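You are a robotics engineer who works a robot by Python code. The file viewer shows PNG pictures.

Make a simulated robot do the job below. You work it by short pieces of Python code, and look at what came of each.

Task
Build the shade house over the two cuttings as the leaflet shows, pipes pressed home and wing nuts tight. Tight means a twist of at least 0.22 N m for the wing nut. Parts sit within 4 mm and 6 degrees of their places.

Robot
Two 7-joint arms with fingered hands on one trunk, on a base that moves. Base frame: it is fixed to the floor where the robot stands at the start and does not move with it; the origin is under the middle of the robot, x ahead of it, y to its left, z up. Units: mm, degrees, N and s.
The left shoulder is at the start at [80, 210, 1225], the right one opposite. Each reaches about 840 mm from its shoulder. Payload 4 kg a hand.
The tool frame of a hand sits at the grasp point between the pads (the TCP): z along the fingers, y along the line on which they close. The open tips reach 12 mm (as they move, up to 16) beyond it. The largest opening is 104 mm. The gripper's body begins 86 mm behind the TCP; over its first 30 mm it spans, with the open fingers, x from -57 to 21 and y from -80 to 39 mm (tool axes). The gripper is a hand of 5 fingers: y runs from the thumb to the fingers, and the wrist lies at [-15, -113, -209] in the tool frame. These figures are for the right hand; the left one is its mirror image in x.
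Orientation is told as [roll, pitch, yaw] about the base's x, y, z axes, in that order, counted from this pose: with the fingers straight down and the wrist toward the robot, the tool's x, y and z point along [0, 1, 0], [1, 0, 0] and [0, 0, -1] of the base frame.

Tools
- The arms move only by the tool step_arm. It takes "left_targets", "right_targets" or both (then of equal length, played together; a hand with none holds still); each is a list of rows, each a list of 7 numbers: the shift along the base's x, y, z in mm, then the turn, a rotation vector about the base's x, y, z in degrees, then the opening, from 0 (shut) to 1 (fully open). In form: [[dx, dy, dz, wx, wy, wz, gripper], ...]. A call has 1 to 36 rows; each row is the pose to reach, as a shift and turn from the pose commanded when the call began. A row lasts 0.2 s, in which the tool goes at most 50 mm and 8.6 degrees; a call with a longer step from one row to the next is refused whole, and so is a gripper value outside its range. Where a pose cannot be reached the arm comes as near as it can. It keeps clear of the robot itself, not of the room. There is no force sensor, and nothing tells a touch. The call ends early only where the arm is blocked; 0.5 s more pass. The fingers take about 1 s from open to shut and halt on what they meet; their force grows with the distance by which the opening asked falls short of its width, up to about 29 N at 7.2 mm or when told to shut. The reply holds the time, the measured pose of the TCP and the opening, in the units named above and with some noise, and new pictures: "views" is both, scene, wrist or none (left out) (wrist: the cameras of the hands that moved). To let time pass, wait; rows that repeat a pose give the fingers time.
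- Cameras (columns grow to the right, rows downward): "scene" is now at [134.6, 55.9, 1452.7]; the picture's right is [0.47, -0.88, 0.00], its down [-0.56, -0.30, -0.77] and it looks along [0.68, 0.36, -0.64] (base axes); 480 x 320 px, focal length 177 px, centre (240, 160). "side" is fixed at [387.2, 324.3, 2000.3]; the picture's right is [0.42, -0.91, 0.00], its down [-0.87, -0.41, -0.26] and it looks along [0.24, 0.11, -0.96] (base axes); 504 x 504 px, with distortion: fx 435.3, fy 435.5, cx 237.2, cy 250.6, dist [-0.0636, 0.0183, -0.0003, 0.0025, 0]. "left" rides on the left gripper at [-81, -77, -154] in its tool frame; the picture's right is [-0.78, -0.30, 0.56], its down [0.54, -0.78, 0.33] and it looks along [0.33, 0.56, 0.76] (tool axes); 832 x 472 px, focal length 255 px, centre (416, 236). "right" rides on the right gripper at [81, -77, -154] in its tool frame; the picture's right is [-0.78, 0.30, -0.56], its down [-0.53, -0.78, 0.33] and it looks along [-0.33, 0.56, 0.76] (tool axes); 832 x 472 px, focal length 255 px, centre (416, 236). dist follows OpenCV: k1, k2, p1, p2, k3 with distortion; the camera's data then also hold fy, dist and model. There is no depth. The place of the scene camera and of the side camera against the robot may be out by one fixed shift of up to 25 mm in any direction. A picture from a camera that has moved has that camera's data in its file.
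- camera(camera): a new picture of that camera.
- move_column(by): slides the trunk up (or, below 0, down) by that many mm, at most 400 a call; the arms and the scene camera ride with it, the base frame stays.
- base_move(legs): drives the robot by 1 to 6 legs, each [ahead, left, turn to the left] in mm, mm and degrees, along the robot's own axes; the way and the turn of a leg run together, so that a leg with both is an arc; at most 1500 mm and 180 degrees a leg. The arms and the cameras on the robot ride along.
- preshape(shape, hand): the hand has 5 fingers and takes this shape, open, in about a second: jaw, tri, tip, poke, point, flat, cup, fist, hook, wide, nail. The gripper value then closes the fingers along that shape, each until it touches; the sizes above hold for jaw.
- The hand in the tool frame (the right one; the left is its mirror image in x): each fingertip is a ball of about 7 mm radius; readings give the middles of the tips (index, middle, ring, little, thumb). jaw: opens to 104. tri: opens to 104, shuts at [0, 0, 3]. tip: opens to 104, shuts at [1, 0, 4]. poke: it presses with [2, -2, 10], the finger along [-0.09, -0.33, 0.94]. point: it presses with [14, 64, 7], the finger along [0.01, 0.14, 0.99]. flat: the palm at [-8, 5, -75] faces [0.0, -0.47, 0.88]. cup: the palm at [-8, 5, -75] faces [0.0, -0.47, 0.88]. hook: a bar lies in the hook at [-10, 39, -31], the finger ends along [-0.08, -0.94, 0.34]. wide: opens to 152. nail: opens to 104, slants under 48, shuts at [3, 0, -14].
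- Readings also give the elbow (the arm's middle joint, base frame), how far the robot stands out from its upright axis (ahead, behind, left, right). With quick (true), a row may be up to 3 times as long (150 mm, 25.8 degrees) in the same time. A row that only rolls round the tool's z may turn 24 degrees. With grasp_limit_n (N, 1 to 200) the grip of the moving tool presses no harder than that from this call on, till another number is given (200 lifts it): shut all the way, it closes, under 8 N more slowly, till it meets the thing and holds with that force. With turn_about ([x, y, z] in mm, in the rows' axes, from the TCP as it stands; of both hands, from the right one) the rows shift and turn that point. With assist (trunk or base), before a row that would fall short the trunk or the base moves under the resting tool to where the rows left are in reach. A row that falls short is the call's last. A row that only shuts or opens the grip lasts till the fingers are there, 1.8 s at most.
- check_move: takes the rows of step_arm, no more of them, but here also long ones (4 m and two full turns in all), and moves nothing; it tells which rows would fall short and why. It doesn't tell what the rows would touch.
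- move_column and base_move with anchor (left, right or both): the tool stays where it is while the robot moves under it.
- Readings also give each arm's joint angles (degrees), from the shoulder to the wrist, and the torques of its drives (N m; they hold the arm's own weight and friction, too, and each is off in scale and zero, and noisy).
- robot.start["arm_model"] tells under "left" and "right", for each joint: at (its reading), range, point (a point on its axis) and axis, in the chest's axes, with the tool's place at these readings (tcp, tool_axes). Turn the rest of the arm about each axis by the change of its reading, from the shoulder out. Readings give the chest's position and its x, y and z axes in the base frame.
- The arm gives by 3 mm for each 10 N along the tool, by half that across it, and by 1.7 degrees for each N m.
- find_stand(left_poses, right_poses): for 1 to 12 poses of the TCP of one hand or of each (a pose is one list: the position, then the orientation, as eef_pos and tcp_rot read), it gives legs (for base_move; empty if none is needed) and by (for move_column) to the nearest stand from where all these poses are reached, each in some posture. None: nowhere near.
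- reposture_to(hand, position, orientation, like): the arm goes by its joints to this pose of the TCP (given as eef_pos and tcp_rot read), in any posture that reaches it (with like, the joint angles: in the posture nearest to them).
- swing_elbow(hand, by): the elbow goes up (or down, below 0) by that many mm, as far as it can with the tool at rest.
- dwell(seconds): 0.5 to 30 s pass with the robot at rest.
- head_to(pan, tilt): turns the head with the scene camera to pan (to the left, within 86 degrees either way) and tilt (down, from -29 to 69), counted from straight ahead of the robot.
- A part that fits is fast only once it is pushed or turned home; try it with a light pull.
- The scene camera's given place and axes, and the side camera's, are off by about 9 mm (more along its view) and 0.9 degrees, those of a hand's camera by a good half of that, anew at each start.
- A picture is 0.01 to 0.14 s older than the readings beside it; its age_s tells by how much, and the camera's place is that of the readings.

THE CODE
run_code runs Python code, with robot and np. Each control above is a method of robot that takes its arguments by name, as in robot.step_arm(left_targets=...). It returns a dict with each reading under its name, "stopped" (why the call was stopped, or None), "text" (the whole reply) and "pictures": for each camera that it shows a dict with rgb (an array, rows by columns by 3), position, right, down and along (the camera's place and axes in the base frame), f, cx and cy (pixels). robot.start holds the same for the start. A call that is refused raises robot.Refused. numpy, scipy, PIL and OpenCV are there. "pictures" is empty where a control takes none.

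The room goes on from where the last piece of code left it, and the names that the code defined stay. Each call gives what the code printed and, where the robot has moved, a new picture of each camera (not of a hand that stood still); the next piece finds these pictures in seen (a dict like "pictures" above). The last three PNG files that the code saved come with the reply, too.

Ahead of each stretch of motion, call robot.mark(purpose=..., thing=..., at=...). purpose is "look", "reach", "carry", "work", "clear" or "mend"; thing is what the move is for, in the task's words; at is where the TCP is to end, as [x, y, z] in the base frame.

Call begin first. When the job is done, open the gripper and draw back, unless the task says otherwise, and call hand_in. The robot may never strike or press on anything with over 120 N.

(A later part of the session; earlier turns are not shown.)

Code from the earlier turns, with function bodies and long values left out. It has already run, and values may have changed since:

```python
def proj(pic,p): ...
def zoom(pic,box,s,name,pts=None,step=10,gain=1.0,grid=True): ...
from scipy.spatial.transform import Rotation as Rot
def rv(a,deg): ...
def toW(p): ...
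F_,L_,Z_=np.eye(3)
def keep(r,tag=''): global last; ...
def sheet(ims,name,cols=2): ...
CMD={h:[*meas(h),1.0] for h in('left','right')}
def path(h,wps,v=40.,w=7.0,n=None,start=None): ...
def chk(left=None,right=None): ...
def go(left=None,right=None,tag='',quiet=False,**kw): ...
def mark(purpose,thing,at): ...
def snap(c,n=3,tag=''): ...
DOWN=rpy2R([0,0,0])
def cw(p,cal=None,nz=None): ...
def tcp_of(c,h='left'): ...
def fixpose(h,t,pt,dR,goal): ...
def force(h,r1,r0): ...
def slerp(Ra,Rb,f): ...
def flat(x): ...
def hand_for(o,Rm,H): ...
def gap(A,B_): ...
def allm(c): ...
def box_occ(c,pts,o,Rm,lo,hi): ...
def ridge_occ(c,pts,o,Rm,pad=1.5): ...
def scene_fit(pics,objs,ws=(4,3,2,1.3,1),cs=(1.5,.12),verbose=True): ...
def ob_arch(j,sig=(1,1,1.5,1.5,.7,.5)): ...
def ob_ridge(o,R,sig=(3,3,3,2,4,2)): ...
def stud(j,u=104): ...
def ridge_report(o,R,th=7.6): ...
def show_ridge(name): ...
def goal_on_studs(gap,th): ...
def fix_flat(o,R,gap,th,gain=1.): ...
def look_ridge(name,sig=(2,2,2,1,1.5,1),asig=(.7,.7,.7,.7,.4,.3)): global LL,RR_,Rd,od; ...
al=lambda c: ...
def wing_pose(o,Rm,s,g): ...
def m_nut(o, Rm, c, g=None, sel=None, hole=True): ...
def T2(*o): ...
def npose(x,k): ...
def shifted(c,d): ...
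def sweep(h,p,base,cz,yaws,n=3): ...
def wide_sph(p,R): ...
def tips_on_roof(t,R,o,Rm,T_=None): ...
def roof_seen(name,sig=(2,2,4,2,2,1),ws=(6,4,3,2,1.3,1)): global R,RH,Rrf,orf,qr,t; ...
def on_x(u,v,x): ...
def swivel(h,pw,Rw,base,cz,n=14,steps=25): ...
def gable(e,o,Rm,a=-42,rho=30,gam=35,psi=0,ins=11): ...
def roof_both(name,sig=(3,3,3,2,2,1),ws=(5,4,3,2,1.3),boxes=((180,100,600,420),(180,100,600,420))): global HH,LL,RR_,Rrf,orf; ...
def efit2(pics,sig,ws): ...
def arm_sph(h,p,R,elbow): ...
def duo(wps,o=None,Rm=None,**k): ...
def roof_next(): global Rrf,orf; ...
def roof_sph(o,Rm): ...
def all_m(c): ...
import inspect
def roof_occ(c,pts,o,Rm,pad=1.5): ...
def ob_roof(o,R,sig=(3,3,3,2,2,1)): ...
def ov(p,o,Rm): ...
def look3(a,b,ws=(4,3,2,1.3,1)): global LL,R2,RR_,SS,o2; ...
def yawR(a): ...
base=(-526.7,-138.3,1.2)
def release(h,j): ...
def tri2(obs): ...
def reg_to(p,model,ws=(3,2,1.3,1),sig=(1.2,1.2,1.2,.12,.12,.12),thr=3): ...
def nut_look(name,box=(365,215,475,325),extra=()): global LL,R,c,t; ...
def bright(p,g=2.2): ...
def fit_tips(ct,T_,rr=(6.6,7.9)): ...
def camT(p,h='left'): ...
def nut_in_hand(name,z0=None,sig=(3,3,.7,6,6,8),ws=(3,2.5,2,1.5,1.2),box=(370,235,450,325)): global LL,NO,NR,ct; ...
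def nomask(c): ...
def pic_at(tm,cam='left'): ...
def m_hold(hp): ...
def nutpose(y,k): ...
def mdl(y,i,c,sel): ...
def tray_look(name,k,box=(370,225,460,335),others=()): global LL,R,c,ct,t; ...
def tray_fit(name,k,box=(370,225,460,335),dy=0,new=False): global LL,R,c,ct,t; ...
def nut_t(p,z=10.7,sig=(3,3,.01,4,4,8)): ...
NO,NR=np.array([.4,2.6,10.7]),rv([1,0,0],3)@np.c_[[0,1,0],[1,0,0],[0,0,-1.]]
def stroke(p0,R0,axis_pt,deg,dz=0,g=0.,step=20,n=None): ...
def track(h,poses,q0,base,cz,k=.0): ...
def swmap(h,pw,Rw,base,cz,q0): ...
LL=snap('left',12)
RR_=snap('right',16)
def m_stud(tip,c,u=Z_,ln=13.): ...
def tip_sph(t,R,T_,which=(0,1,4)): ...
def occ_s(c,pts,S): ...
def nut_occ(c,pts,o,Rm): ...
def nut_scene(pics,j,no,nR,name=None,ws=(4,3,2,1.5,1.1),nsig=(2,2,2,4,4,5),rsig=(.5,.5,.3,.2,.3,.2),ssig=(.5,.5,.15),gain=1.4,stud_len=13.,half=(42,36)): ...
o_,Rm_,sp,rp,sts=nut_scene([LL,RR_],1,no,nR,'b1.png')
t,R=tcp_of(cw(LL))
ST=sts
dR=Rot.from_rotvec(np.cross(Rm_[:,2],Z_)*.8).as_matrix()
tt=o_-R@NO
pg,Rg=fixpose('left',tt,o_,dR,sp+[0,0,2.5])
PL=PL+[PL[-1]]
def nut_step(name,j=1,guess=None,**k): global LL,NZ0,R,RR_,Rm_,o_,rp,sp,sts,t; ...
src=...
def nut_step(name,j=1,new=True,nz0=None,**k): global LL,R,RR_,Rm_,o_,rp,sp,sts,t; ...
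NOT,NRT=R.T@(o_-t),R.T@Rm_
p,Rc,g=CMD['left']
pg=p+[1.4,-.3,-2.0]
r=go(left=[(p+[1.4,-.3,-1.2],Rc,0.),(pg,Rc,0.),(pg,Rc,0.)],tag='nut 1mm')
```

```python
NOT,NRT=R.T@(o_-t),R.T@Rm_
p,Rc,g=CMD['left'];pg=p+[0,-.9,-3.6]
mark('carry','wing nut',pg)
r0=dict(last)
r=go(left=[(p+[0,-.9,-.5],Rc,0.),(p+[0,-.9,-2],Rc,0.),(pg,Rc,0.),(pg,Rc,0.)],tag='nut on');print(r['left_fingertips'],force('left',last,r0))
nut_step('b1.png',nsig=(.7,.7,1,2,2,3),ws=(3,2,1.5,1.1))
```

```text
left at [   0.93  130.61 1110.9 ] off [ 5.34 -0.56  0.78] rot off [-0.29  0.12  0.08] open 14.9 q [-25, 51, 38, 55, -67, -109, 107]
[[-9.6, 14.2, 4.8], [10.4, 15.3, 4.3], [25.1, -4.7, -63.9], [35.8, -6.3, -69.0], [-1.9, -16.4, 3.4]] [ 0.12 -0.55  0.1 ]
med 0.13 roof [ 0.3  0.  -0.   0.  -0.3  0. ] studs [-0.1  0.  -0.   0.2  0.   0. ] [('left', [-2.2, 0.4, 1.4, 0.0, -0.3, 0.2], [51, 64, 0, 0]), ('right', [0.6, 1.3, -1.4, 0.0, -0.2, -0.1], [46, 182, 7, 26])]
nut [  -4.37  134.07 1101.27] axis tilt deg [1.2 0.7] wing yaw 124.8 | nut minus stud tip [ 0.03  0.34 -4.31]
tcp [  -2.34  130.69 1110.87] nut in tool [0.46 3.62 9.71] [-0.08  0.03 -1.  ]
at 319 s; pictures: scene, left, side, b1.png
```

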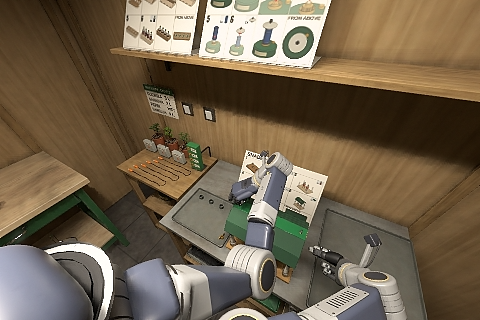

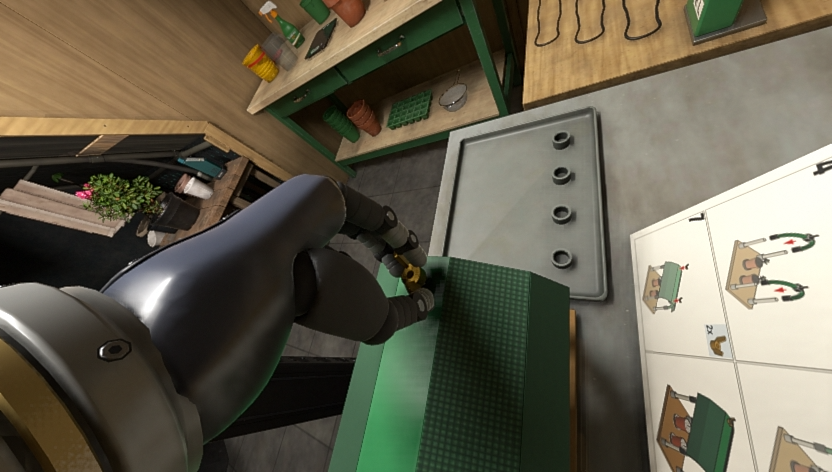

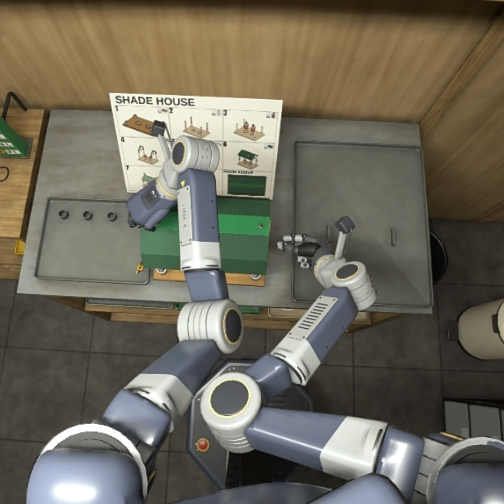

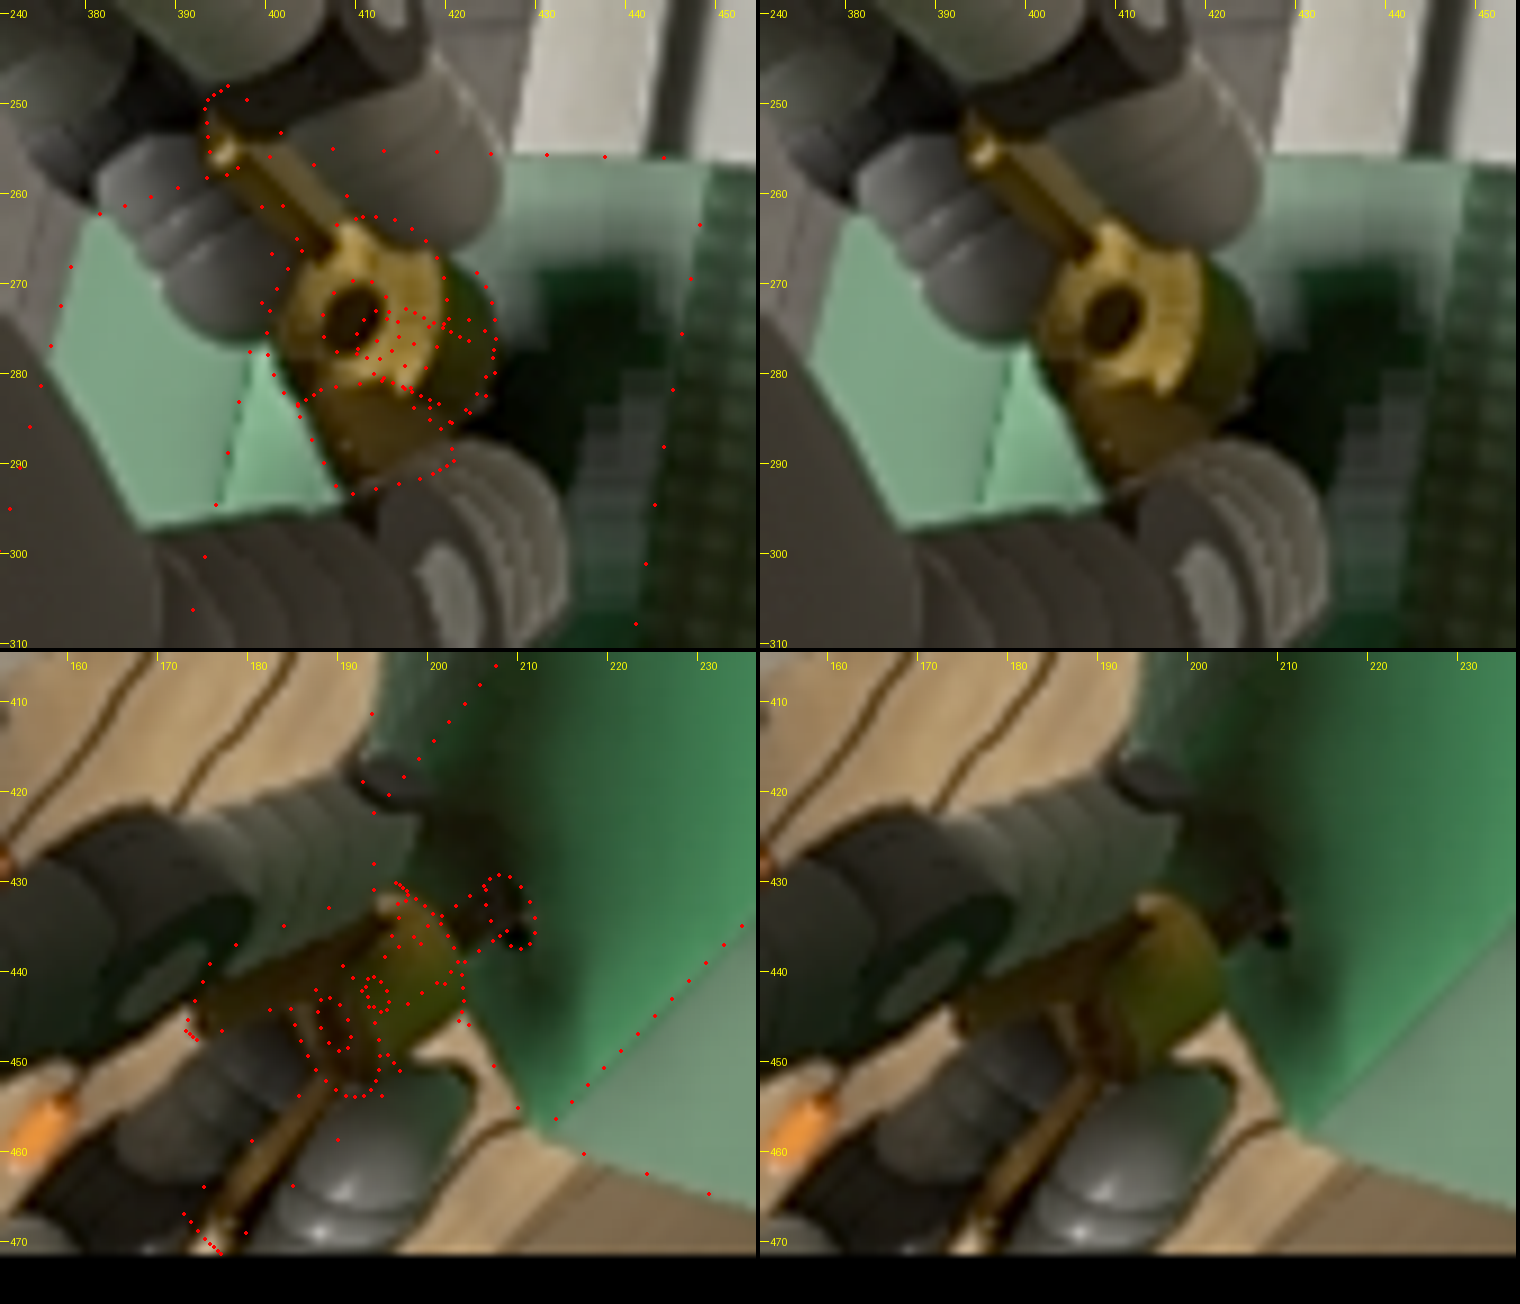

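```python
NOT,NRT=R.T@(o_-t),R.T@Rm_
p,Rc,g=CMD['left'];AX=p+(np.r_[sp[:2],0]-np.r_[t[:2],0]);print(AX,p)
full=stroke(p,Rc,AX,-197,dz=-3,step=8.3);chk(left=full)
PL=stroke(p,Rc,AX,-100,dz=-2.2,step=8.4)
mark('work','wing nut',PL[-1][0])
r0=dict(last)
r=go(left=PL,tag='turn1');print(r['left_fingertips'],force('left',last,r0),r['left_joint torques'],toW(r['left_elbow']))
nut_step('a1.png',nsig=(1,1,1.5,2,2,4),ws=(4,3,2,1.5,1.1),nz0=[np.zeros(6),RR_['nz']])
```

```text
[  -6.47  134.21 1110.12] [  -4.41  131.17 1110.12]
left hand would fall short: row 22, 23, 24 (row 22: joint 6, 7 at its end (1 is at the shoulder); short by 2.0 mm and 115.0 degrees; another posture of the arm reaches the last pose; with assist the robot looks for a place from which the rows are in reach)
left fingertips at the last pose, as now bent (base frame): [[595.0, 627.0, 1106.0], [611.0, 637.0, 1106.0], [612.0, 667.0, 1172.0], [621.0, 675.0, 1176.0], [581.0, 656.0, 1107.0]]
left at [  -5.91  132.12 1110.2 ] off [ 3.91 -0.58  2.28] rot off [-0.05  0.28  0.07] open 17.1 q [-19, 19, 31, 100, -12, -77, 7]
[[-8.6, 12.8, 4.3], [8.9, 16.0, 4.0], [25.1, -4.7, -63.9], [35.8, -6.3, -69.0], [-1.4, -16.9, 3.6]] [-0.35 -0.77  2.41] [1.24, 7.88, -0.58, 7.88, 0.07, 0.68, 0.25] [-380.22   32.19 1167.2 ]
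med 0.12 roof [ 0.  -0.1 -0.1 -0.  -0.2 -0.1] studs [ 0.2 -0.  -0.   0.   0.2  0. ] [('left', [-0.1, 0.5, -0.8, -0.2, -0.0, 0.0], [45, 111, 0, 0]), ('right', [0.6, 1.3, -1.2, -0.0, -0.1, -0.1], [43, 186, 7, 26])]
nut [  -3.05  134.29 1100.37] axis tilt deg [0.2 1.6] wing yaw 23.3 | nut minus stud tip [ 1.09  0.6  -5.21]
tcp [  -6.57  132.49 1110.36] nut in tool [ 0.95  3.7  10.04] [-0.04  0.04 -1.  ]
at 321 s; pictures: scene, left, side, a1.png
```

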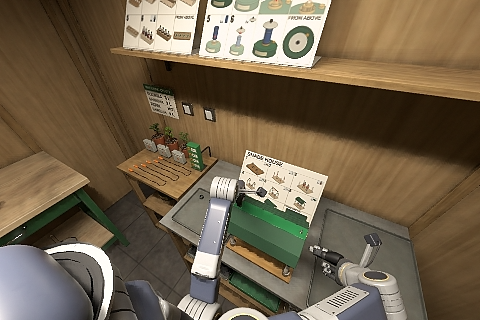

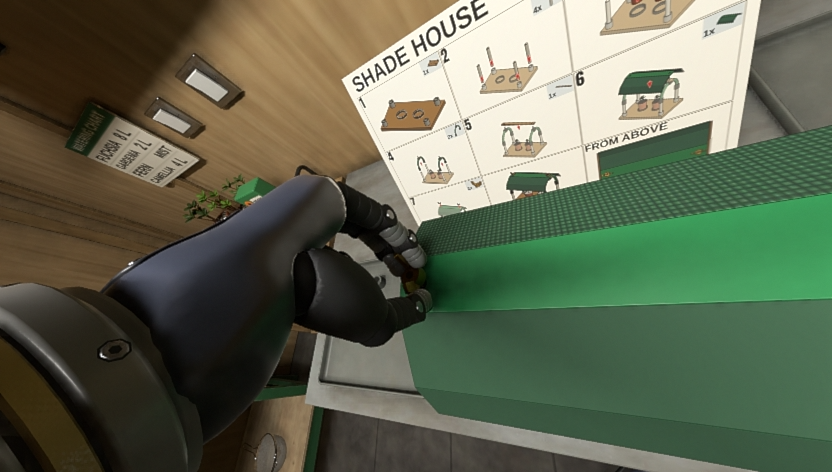

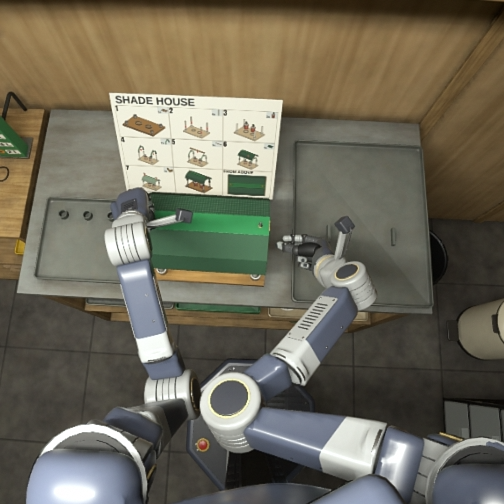

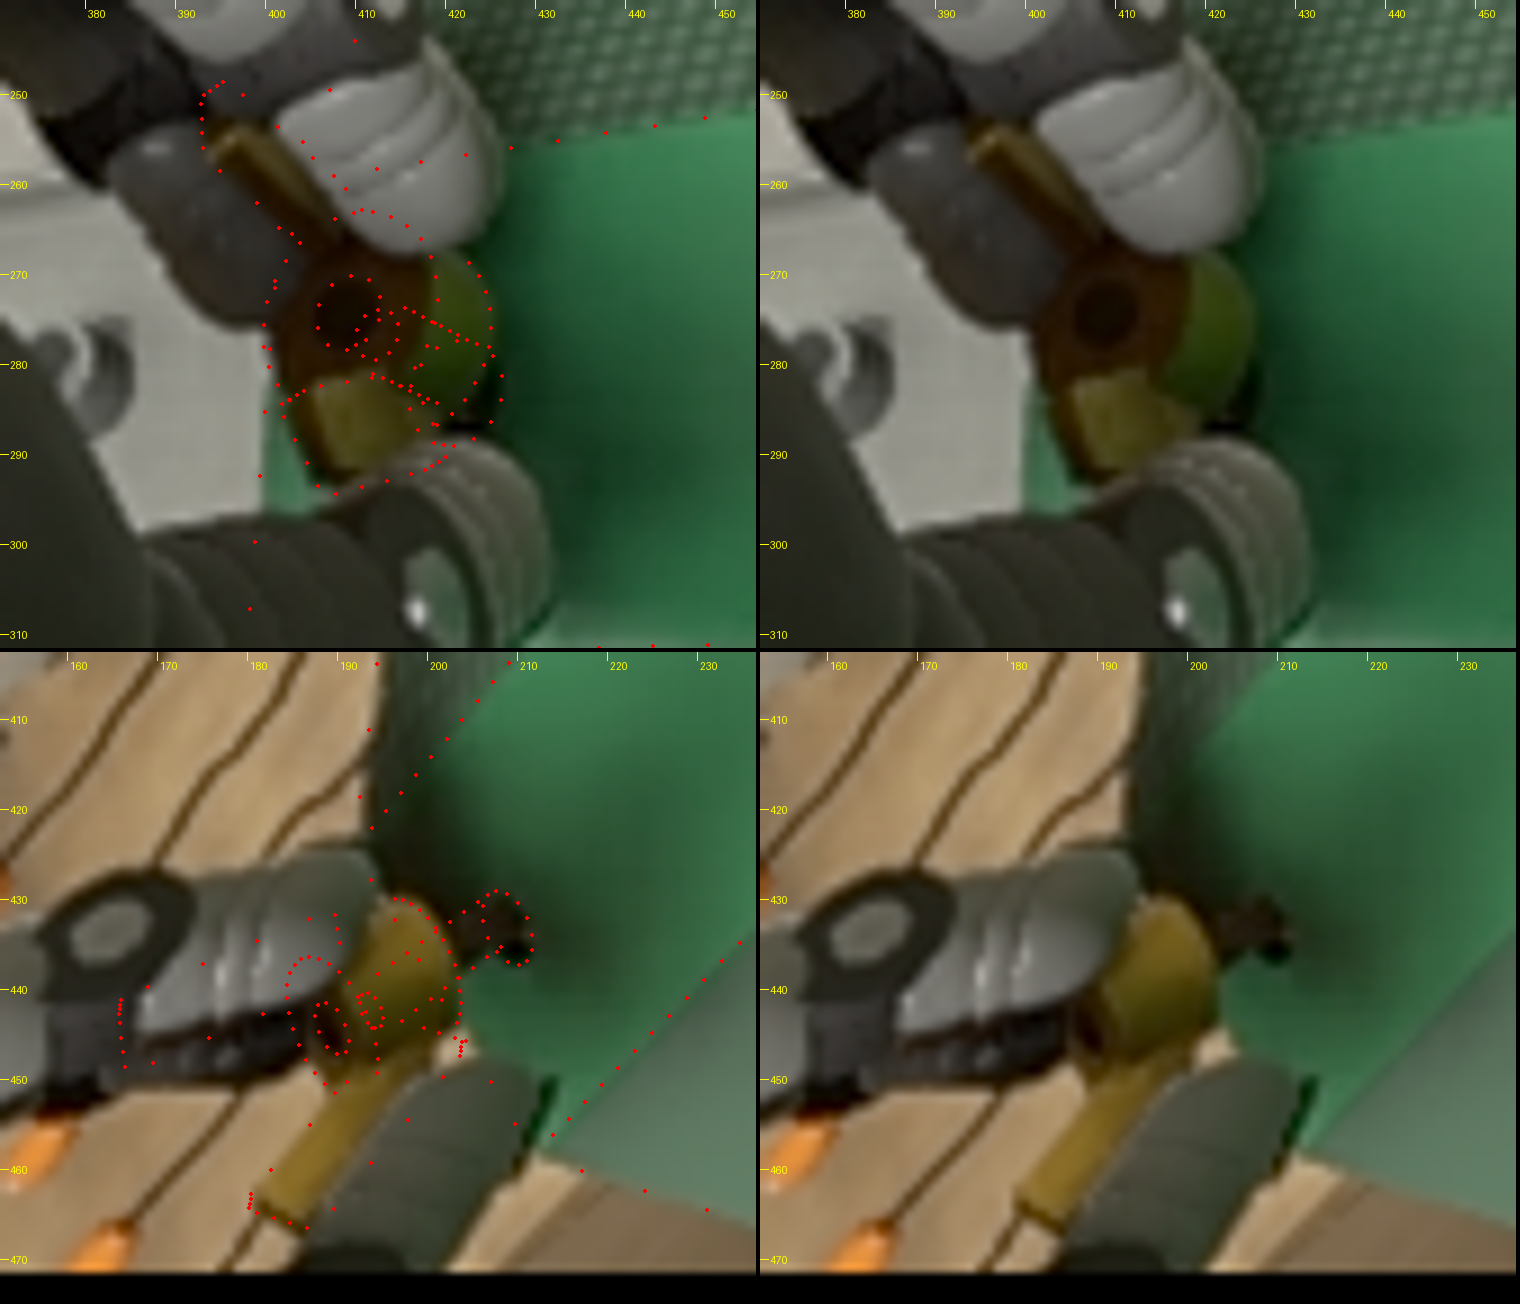

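```python
NOT,NRT=R.T@(o_-t),R.T@Rm_
p,Rc,g=CMD['left'];AX=p+(np.r_[sp[:2],0]-np.r_[t[:2],0]);print(AX,p,np.degrees(Rot.from_matrix(Rc@DOWN.T).as_rotvec()))
for tilt in(0,1):
    PL=stroke(p,Rc,AX,-140,dz=-3,step=8.3)
    if tilt: PL=[(a,slerp(b,yawR(np.degrees(np.arctan2(b[1,1],b[0,1]))),min(1,(i+1)/8)),g_) for i,(a,b,g_) in enumerate(stroke(p,Rc,AX,-140,dz=-3,step=7.9))]
    print(len(PL));chk(left=PL)
for o in track('left',stroke(p,Rc,AX,-140,dz=-3,step=10),last['left_joint angles'],base,1455,k=0): print(o)
```

```text
[  -7.39  133.9  1107.92] [  -9.82  132.7  1107.92] [-3.21 -2.24 22.07]
17
every row is in reach
left fingertips at the last pose, as now bent (base frame): [[585.0, 631.0, 1104.0], [602.0, 627.0, 1103.0], [624.0, 647.0, 1170.0], [636.0, 647.0, 1174.0], [595.0, 660.0, 1104.0]]
18
every row is in reach
left fingertips at the last pose, as now bent (base frame): [[585.0, 631.0, 1104.0], [603.0, 627.0, 1104.0], [620.0, 646.0, 1172.0], [631.0, 646.0, 1177.0], [596.0, 660.0, 1105.0]]
(True, 38, [-16, 19, 31, 99, -3, -77, -6], [-378, 42, 1166])
(True, 35, [-12, 20, 32, 98, 5, -80, -19], [-369, 45, 1168])
(True, 32, [-8, 22, 32, 95, 12, -83, -31], [-357, 50, 1172])
(True, 27, [-4, 25, 31, 92, 16, -88, -42], [-343, 55, 1177])
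(True, 22, [-1, 28, 30, 87, 20, -93, -52], [-327, 62, 1183])
(True, 17, [3, 31, 29, 82, 22, -98, -62], [-311, 71, 1191])
(True, 13, [5, 35, 27, 77, 24, -102, -70], [-296, 81, 1200])
(True, 9, [8, 38, 25, 71, 25, -106, -79], [-282, 91, 1210])
(True, 5, [10, 42, 22, 64, 25, -110, -87], [-268, 101, 1221])
(True, 2, [12, 46, 19, 57, 25, -113, -95], [-256, 111, 1233])
(True, 0, [13, 49, 16, 51, 25, -115, -103], [-244, 120, 1246])
(True, 0, [18, 53, 1, 44, 34, -115, -107], [-240, 147, 1258])
(True, 0, [21, 57, -11, 37, 42, -115, -114], [-232, 165, 1275])
(True, 0, [21, 61, -22, 30, 49, -115, -122], [-221, 175, 1295])
at 321 s; pictures: scene, side
```

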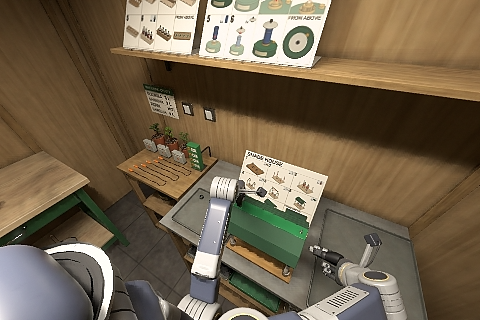

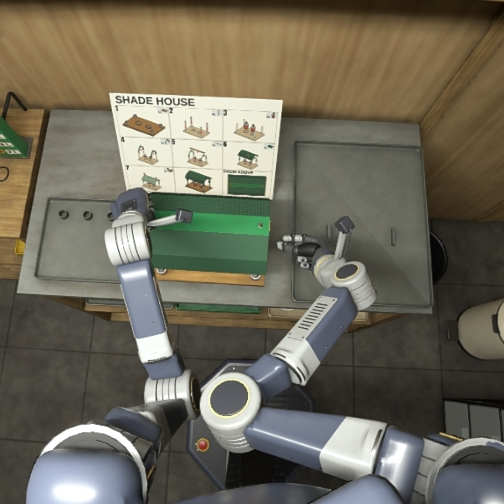

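```python
PL=stroke(p,Rc,AX,-85,dz=0,step=8.5,n=11)
PL=[(a+[-.5,-.3,0]+np.array([0,0,-3.])*min(1,(i+1)/5),b,g_) for i,(a,b,g_) in enumerate(PL)]
mark('work','wing nut',PL[-1][0])
r0=dict(last)
r=go(left=PL,tag='turn1b');print(r['left_fingertips'],force('left',last,r0),r['left_joint torques'],toW(r['left_elbow']))
nut_step('b1.png',nsig=(1,1,1.5,2,2,4),ws=(4,3,2,1.5,1.1),nz0=[np.zeros(6),RR_['nz']])
```

```text
left at [  -5.51  135.2  1107.6 ] off [ 3.79 -0.71  2.68] rot off [ 0.23 -0.06  0.08] open 17.1 q [10, 40, 22, 68, 26, -108, -82]
[[-8.5, 13.1, 3.3], [8.8, 14.6, 3.5], [25.1, -4.7, -63.9], [35.8, -6.3, -69.0], [-0.8, -15.9, 2.2]] [-1.06 -3.14  5.94] [1.43, 12.55, -0.22, 6.98, 1.38, -0.06, 0.2] [-275.94   95.12 1215.7 ]
med 0.12 roof [ 0.1 -0.3  0.2 -0.1 -0.1 -0.1] studs [-0.   0.  -0.   0.   0.3 -0. ] [('left', [0.6, -0.9, 1.6, -0.0, 0.0, 0.0], [42, 182, 0, 25]), ('right', [-0.3, 1.7, -1.1, -0.0, 0.0, -0.0], [5, 175, 0, 26])]
nut [  -3.77  131.96 1097.63] axis tilt deg [ 2.8 -1.3] wing yaw -52.0 | nut minus stud tip [ 0.57 -1.75 -7.95]
tcp [  -6.33  134.14 1107.02] nut in tool [1.85 2.86 9.37] [-0.03  0.07 -1.  ]
at 324 s; pictures: scene, left, side, b1.png
```

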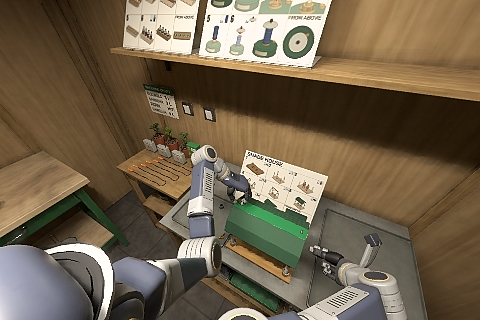

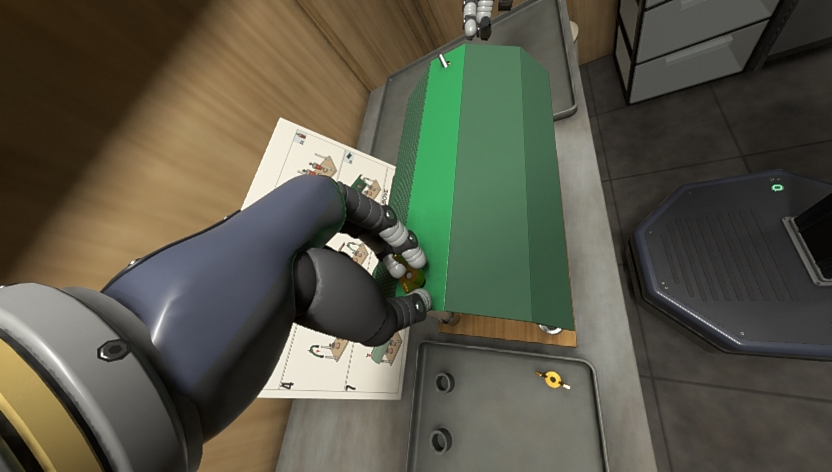

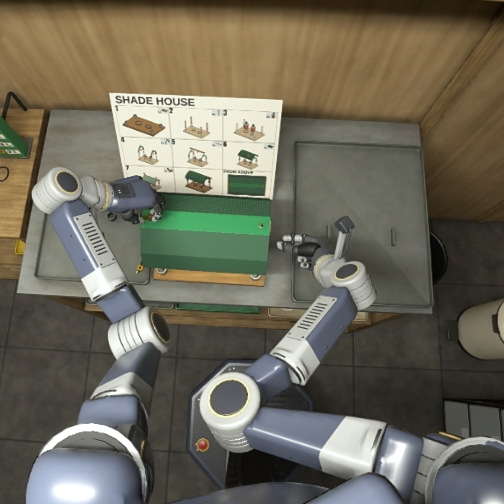

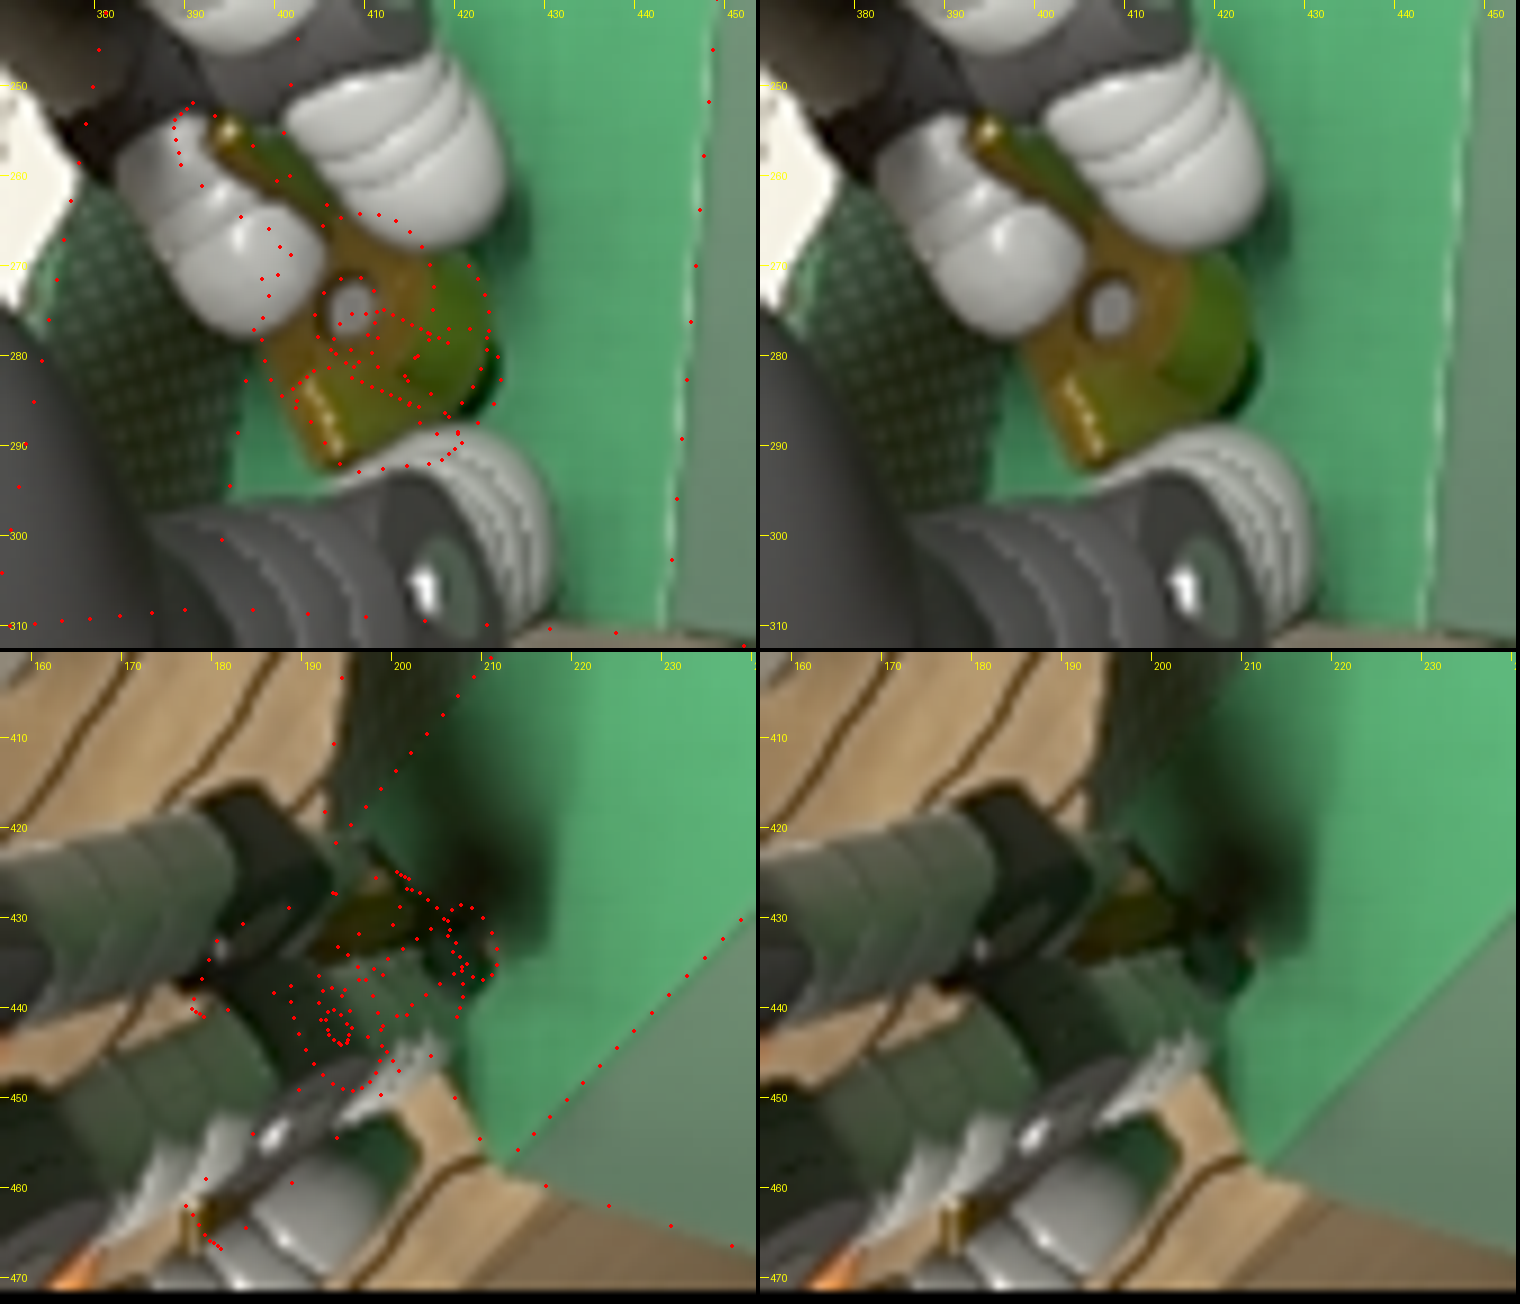

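```python
p,Rc,g=CMD['left']
AXc=np.array([-7.2,134.3,0])   # commanded place that puts the TCP on the stud's axis
top=np.array([AXc[0],AXc[1],p[2]+24])
PL=[(p,Rc,.45)]+path('left',[(p+[0,0,9],slerp(Rc,yawR(-50),.6),.46),(top,yawR(-10),.46)],start=[p,Rc,.45],v=10,w=8)
print(len(PL))
mark('clear','wing nut',top)
r=go(left=PL,tag='let go');print(r['left_fingertips'],toW(r['left_elbow']))
LL=snap('left',12);RR_=snap('right',16);cl,cr=cw(LL),cw(RR_,nz=np.array([.5,1.4,-1.3,0,-.1,-.1]))
no,nR=np.r_[ST[1][:2],1097.6],rv(Z_,-58)
ims=[]
for c_,bx,s_ in((cl,(385,245,475,325),8),(cr,(165,405,245,472),10)):
    ims.append(zoom(c_,bx,s_,None,pts=proj(c_,np.r_[m_nut(no,nR,c_)[0],m_stud(ST[1],c_)[0]]),gain=1.4))
    ims.append(zoom(c_,bx,s_,None,gain=1.4))
sheet(ims,'a1.png')
```

```text
10
left at [  -2.91  133.38 1132.  ] off [ 4.29 -0.92  3.08] rot off [-0.18  0.13  0.2 ] open 47.1 q [-6, 26, 28, 96, 8, -88, -31]
[[-8.5, 30.1, 4.5], [9.3, 30.7, 3.8], [24.6, -7.5, -54.6], [36.4, -7.0, -63.0], [0.0, -32.1, 2.9]] [-336.94   50.75 1181.  ]
at 328 s; pictures: scene, left, side, a1.png
```

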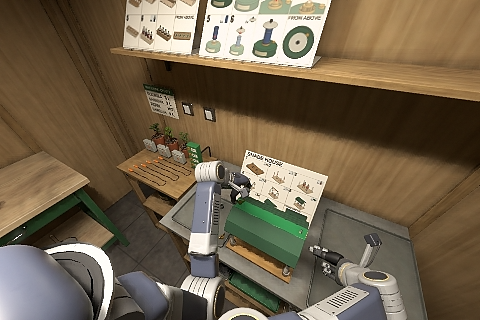

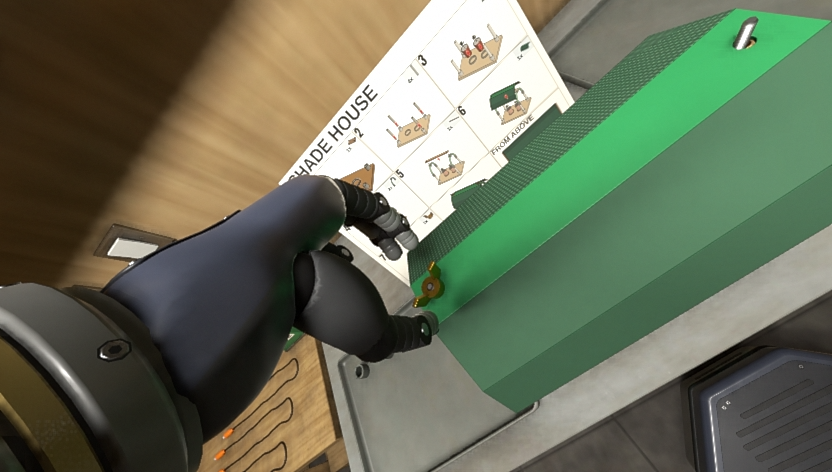

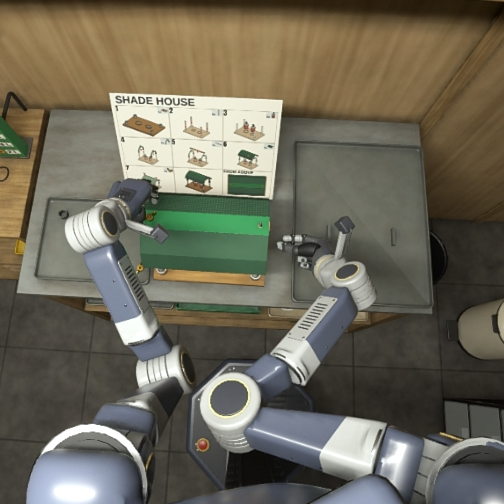

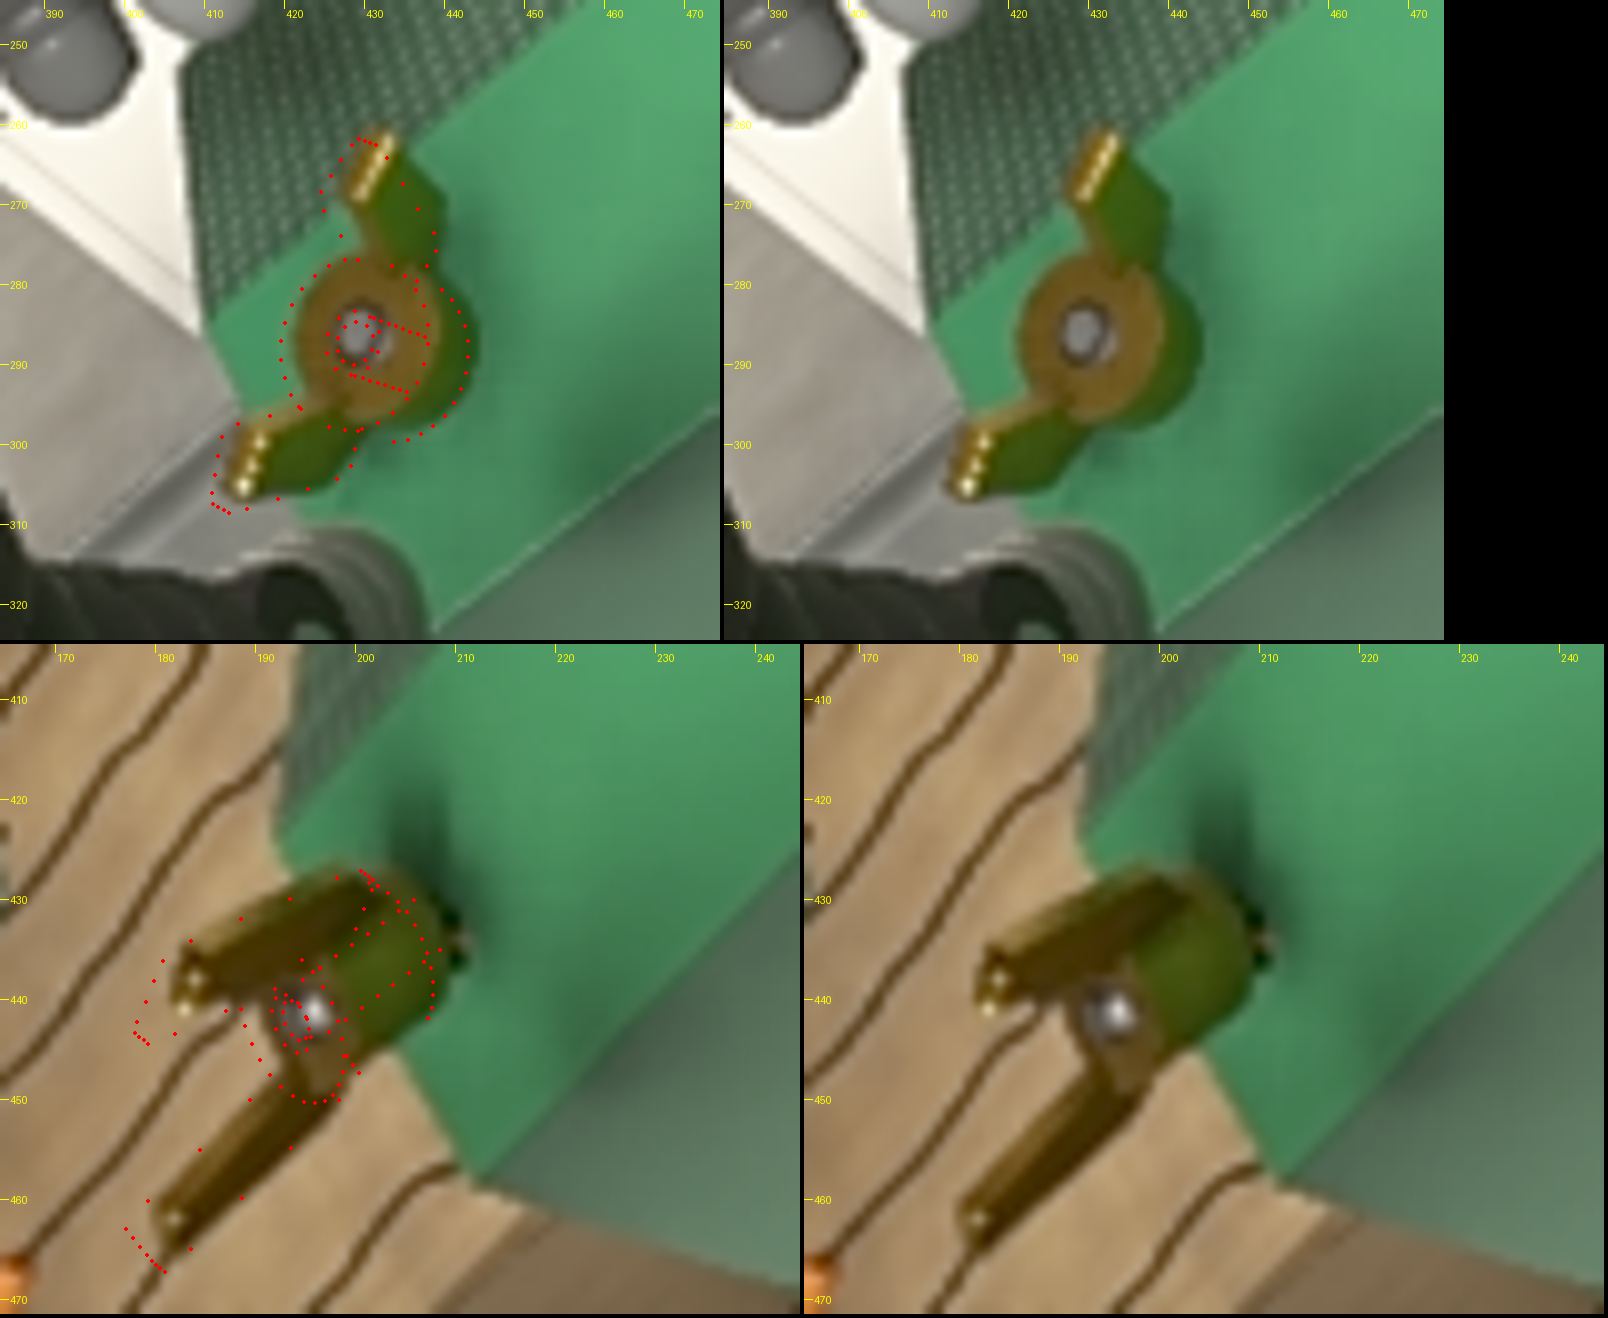

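```python
def free_nut(name,j,z,yaw,new=True,**k):
    global NOT,NRT,LL,RR_
    nzr=RR_.get('nz',np.array([.5,1.4,-1.3,0,-.1,-.1]))
    if new: LL=snap('left',12);RR_=snap('right',16)
    t_,R_=tcp_of(cw(LL,nz=np.zeros(6)));NOT,NRT=R_.T@(np.r_[ST[j][:2],z]-t_),R_.T@rv(Z_,yaw)
    k.setdefault('nsig',(2,2,2,1.5,1.5,8));k.setdefault('ws',(4,3,2,1.5,1.1));nut_step(name,j,new=False,nz0=[np.zeros(6),nzr],**k)
    print('gap under the nut %.2f'%(o_[2]-(rp[0]+rp[1]@[0,j*125,0])[2]))
free_nut('b1.png',1,1096.3,-60,new=False)
```

```text
med 0.10 roof [ 0.   0.2 -0.1 -0.1 -0.2 -0. ] studs [ 0.2 -0.6 -0.  -0.1  0.4  0. ] [('left', [0.1, -0.1, 0.4, -0.2, 0.0, 0.0], [83, 170, 10, 24]), ('right', [0.9, 1.0, -1.3, -0.0, -0.1, -0.1], [74, 186, 9, 26])]
nut [  -4.11  133.13 1095.86] axis tilt deg [-0.2 -1.3] wing yaw -59.1 | nut minus stud tip [ 0.02  0.03 -9.71]
tcp [  -3.08  132.65 1132.03] nut in tool [ 0.41 -1.07 36.17] [-0.03  0.   -1.  ]
gap under the nut 4.10
at 328 s; pictures: b1.png
```

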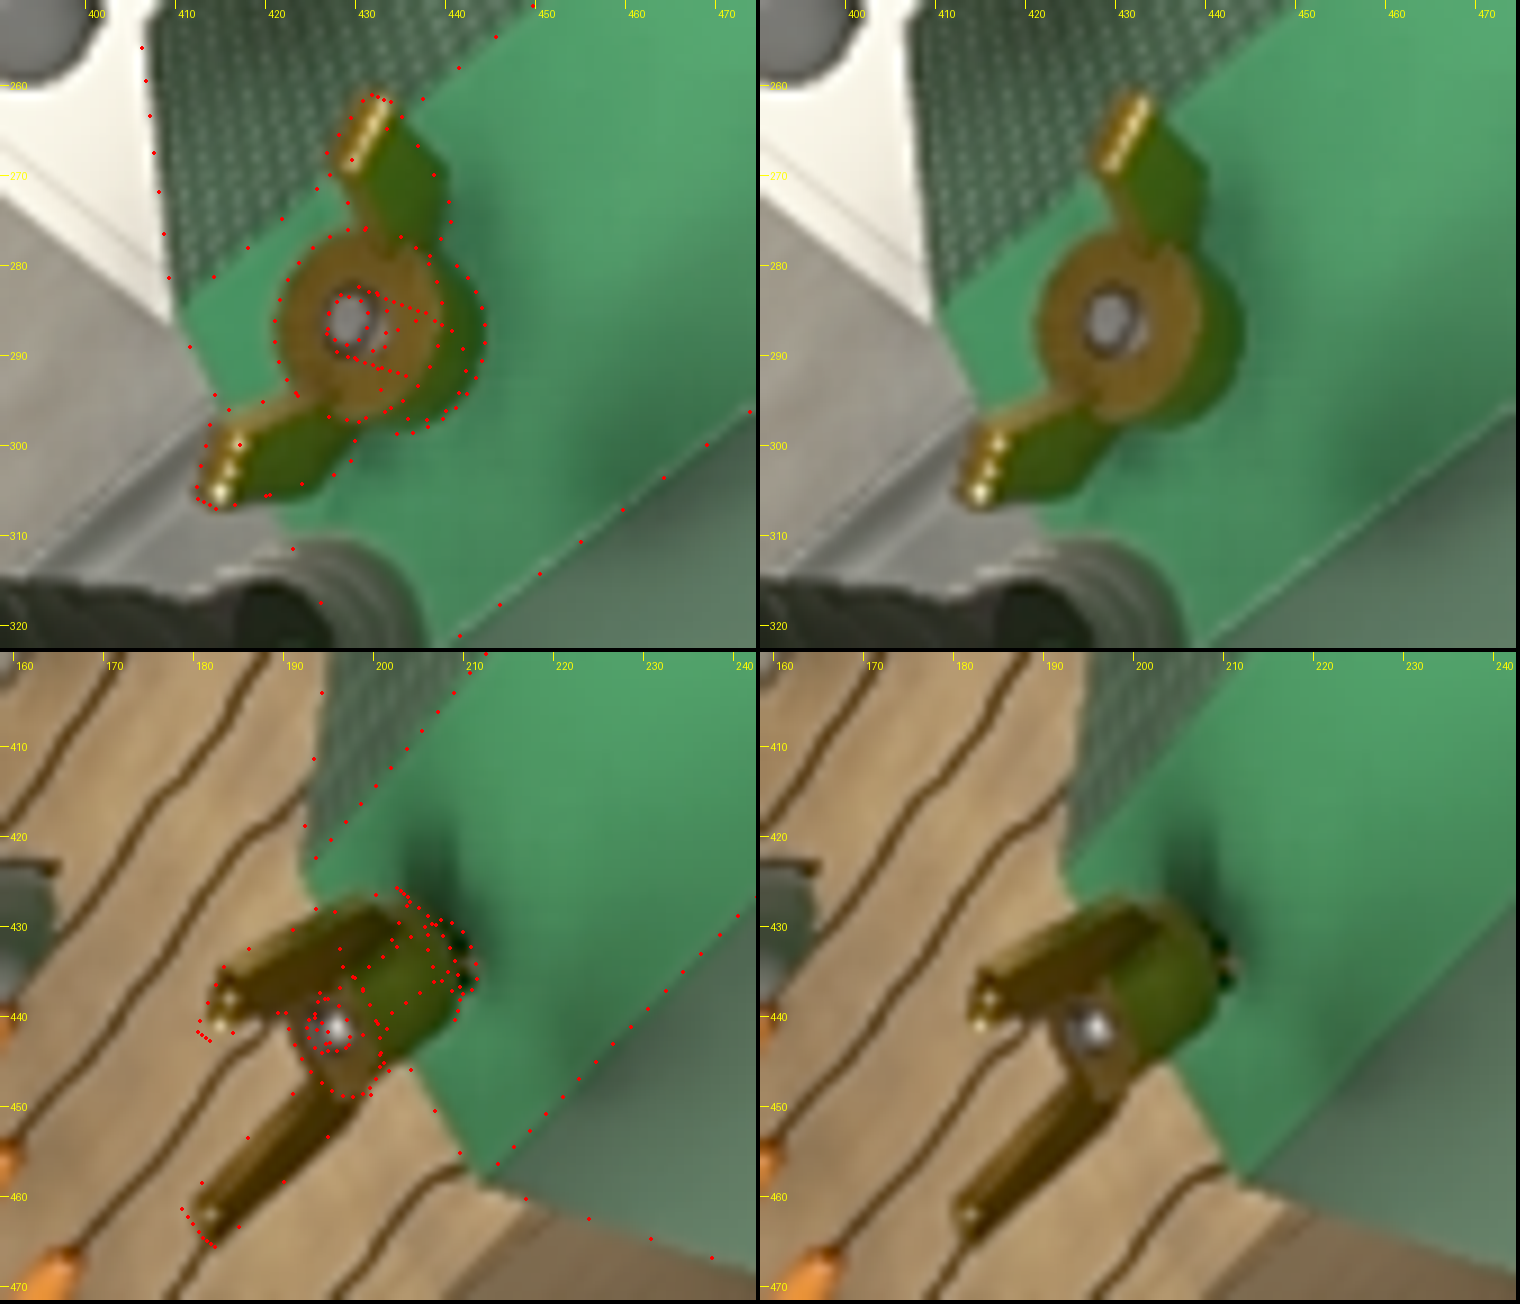

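```python
ST=sts;orf,Rrf=rp;G0=(o_[2],-59.1)
BIAS=np.array([3.0,-.9,2.0])
pc=np.r_[ST[1][:2],1106.2]-BIAS
mark('reach','wing nut',pc)
r=keep(robot.preshape(shape='tip',hand='left'));CMD['left'][2]=1.
PL=path('left',[(pc+[0,0,14],yawR(45),.36),(pc,yawR(78),.25)],v=8,w=8.2)
PL=PL+[PL[-1]];print(len(PL))
r=go(left=PL,tag='regrip');print(r['left_fingertips'],toW(r['left_elbow']))
free_nut('a1.png',1,1095.9,-59)
```

```text
14
left at [  -4.32  133.63 1106.5 ] off [ 2.81 -0.36  2.3 ] rot off [-0.39  0.08 -0.  ] open 25.9 q [-26, 34, 29, 80, -52, -96, 65]
[[0.3, 20.4, 3.7], [9.1, -3.7, -47.7], [25.5, -7.8, -54.7], [36.4, -7.0, -63.0], [0.2, -20.5, 3.3]] [-320.18    0.43 1198.6 ]
med 0.13 roof [ 0.1  0.1 -0.   0.1 -0.1 -0. ] studs [-0.  -0.2 -0.   0.2  0.1  0. ] [('left', [-1.1, 0.6, 1.2, -0.1, -0.1, 0.0], [77, 70, 6, 0]), ('right', [0.9, 1.1, -1.7, 0.0, -0.1, 0.0], [17, 174, 0, 26])]
nut [  -4.1   133.28 1095.58] axis tilt deg [-1.4  1.5] wing yaw -59.2 | nut minus stud tip [ 0.05  0.36 -9.99]
tcp [  -5.36  134.27 1107.48] nut in tool [-1.45 -0.65 11.9 ] [ 0.03  0.02 -1.  ]
gap under the nut 3.65
at 331 s; pictures: scene, left, side, a1.png
```

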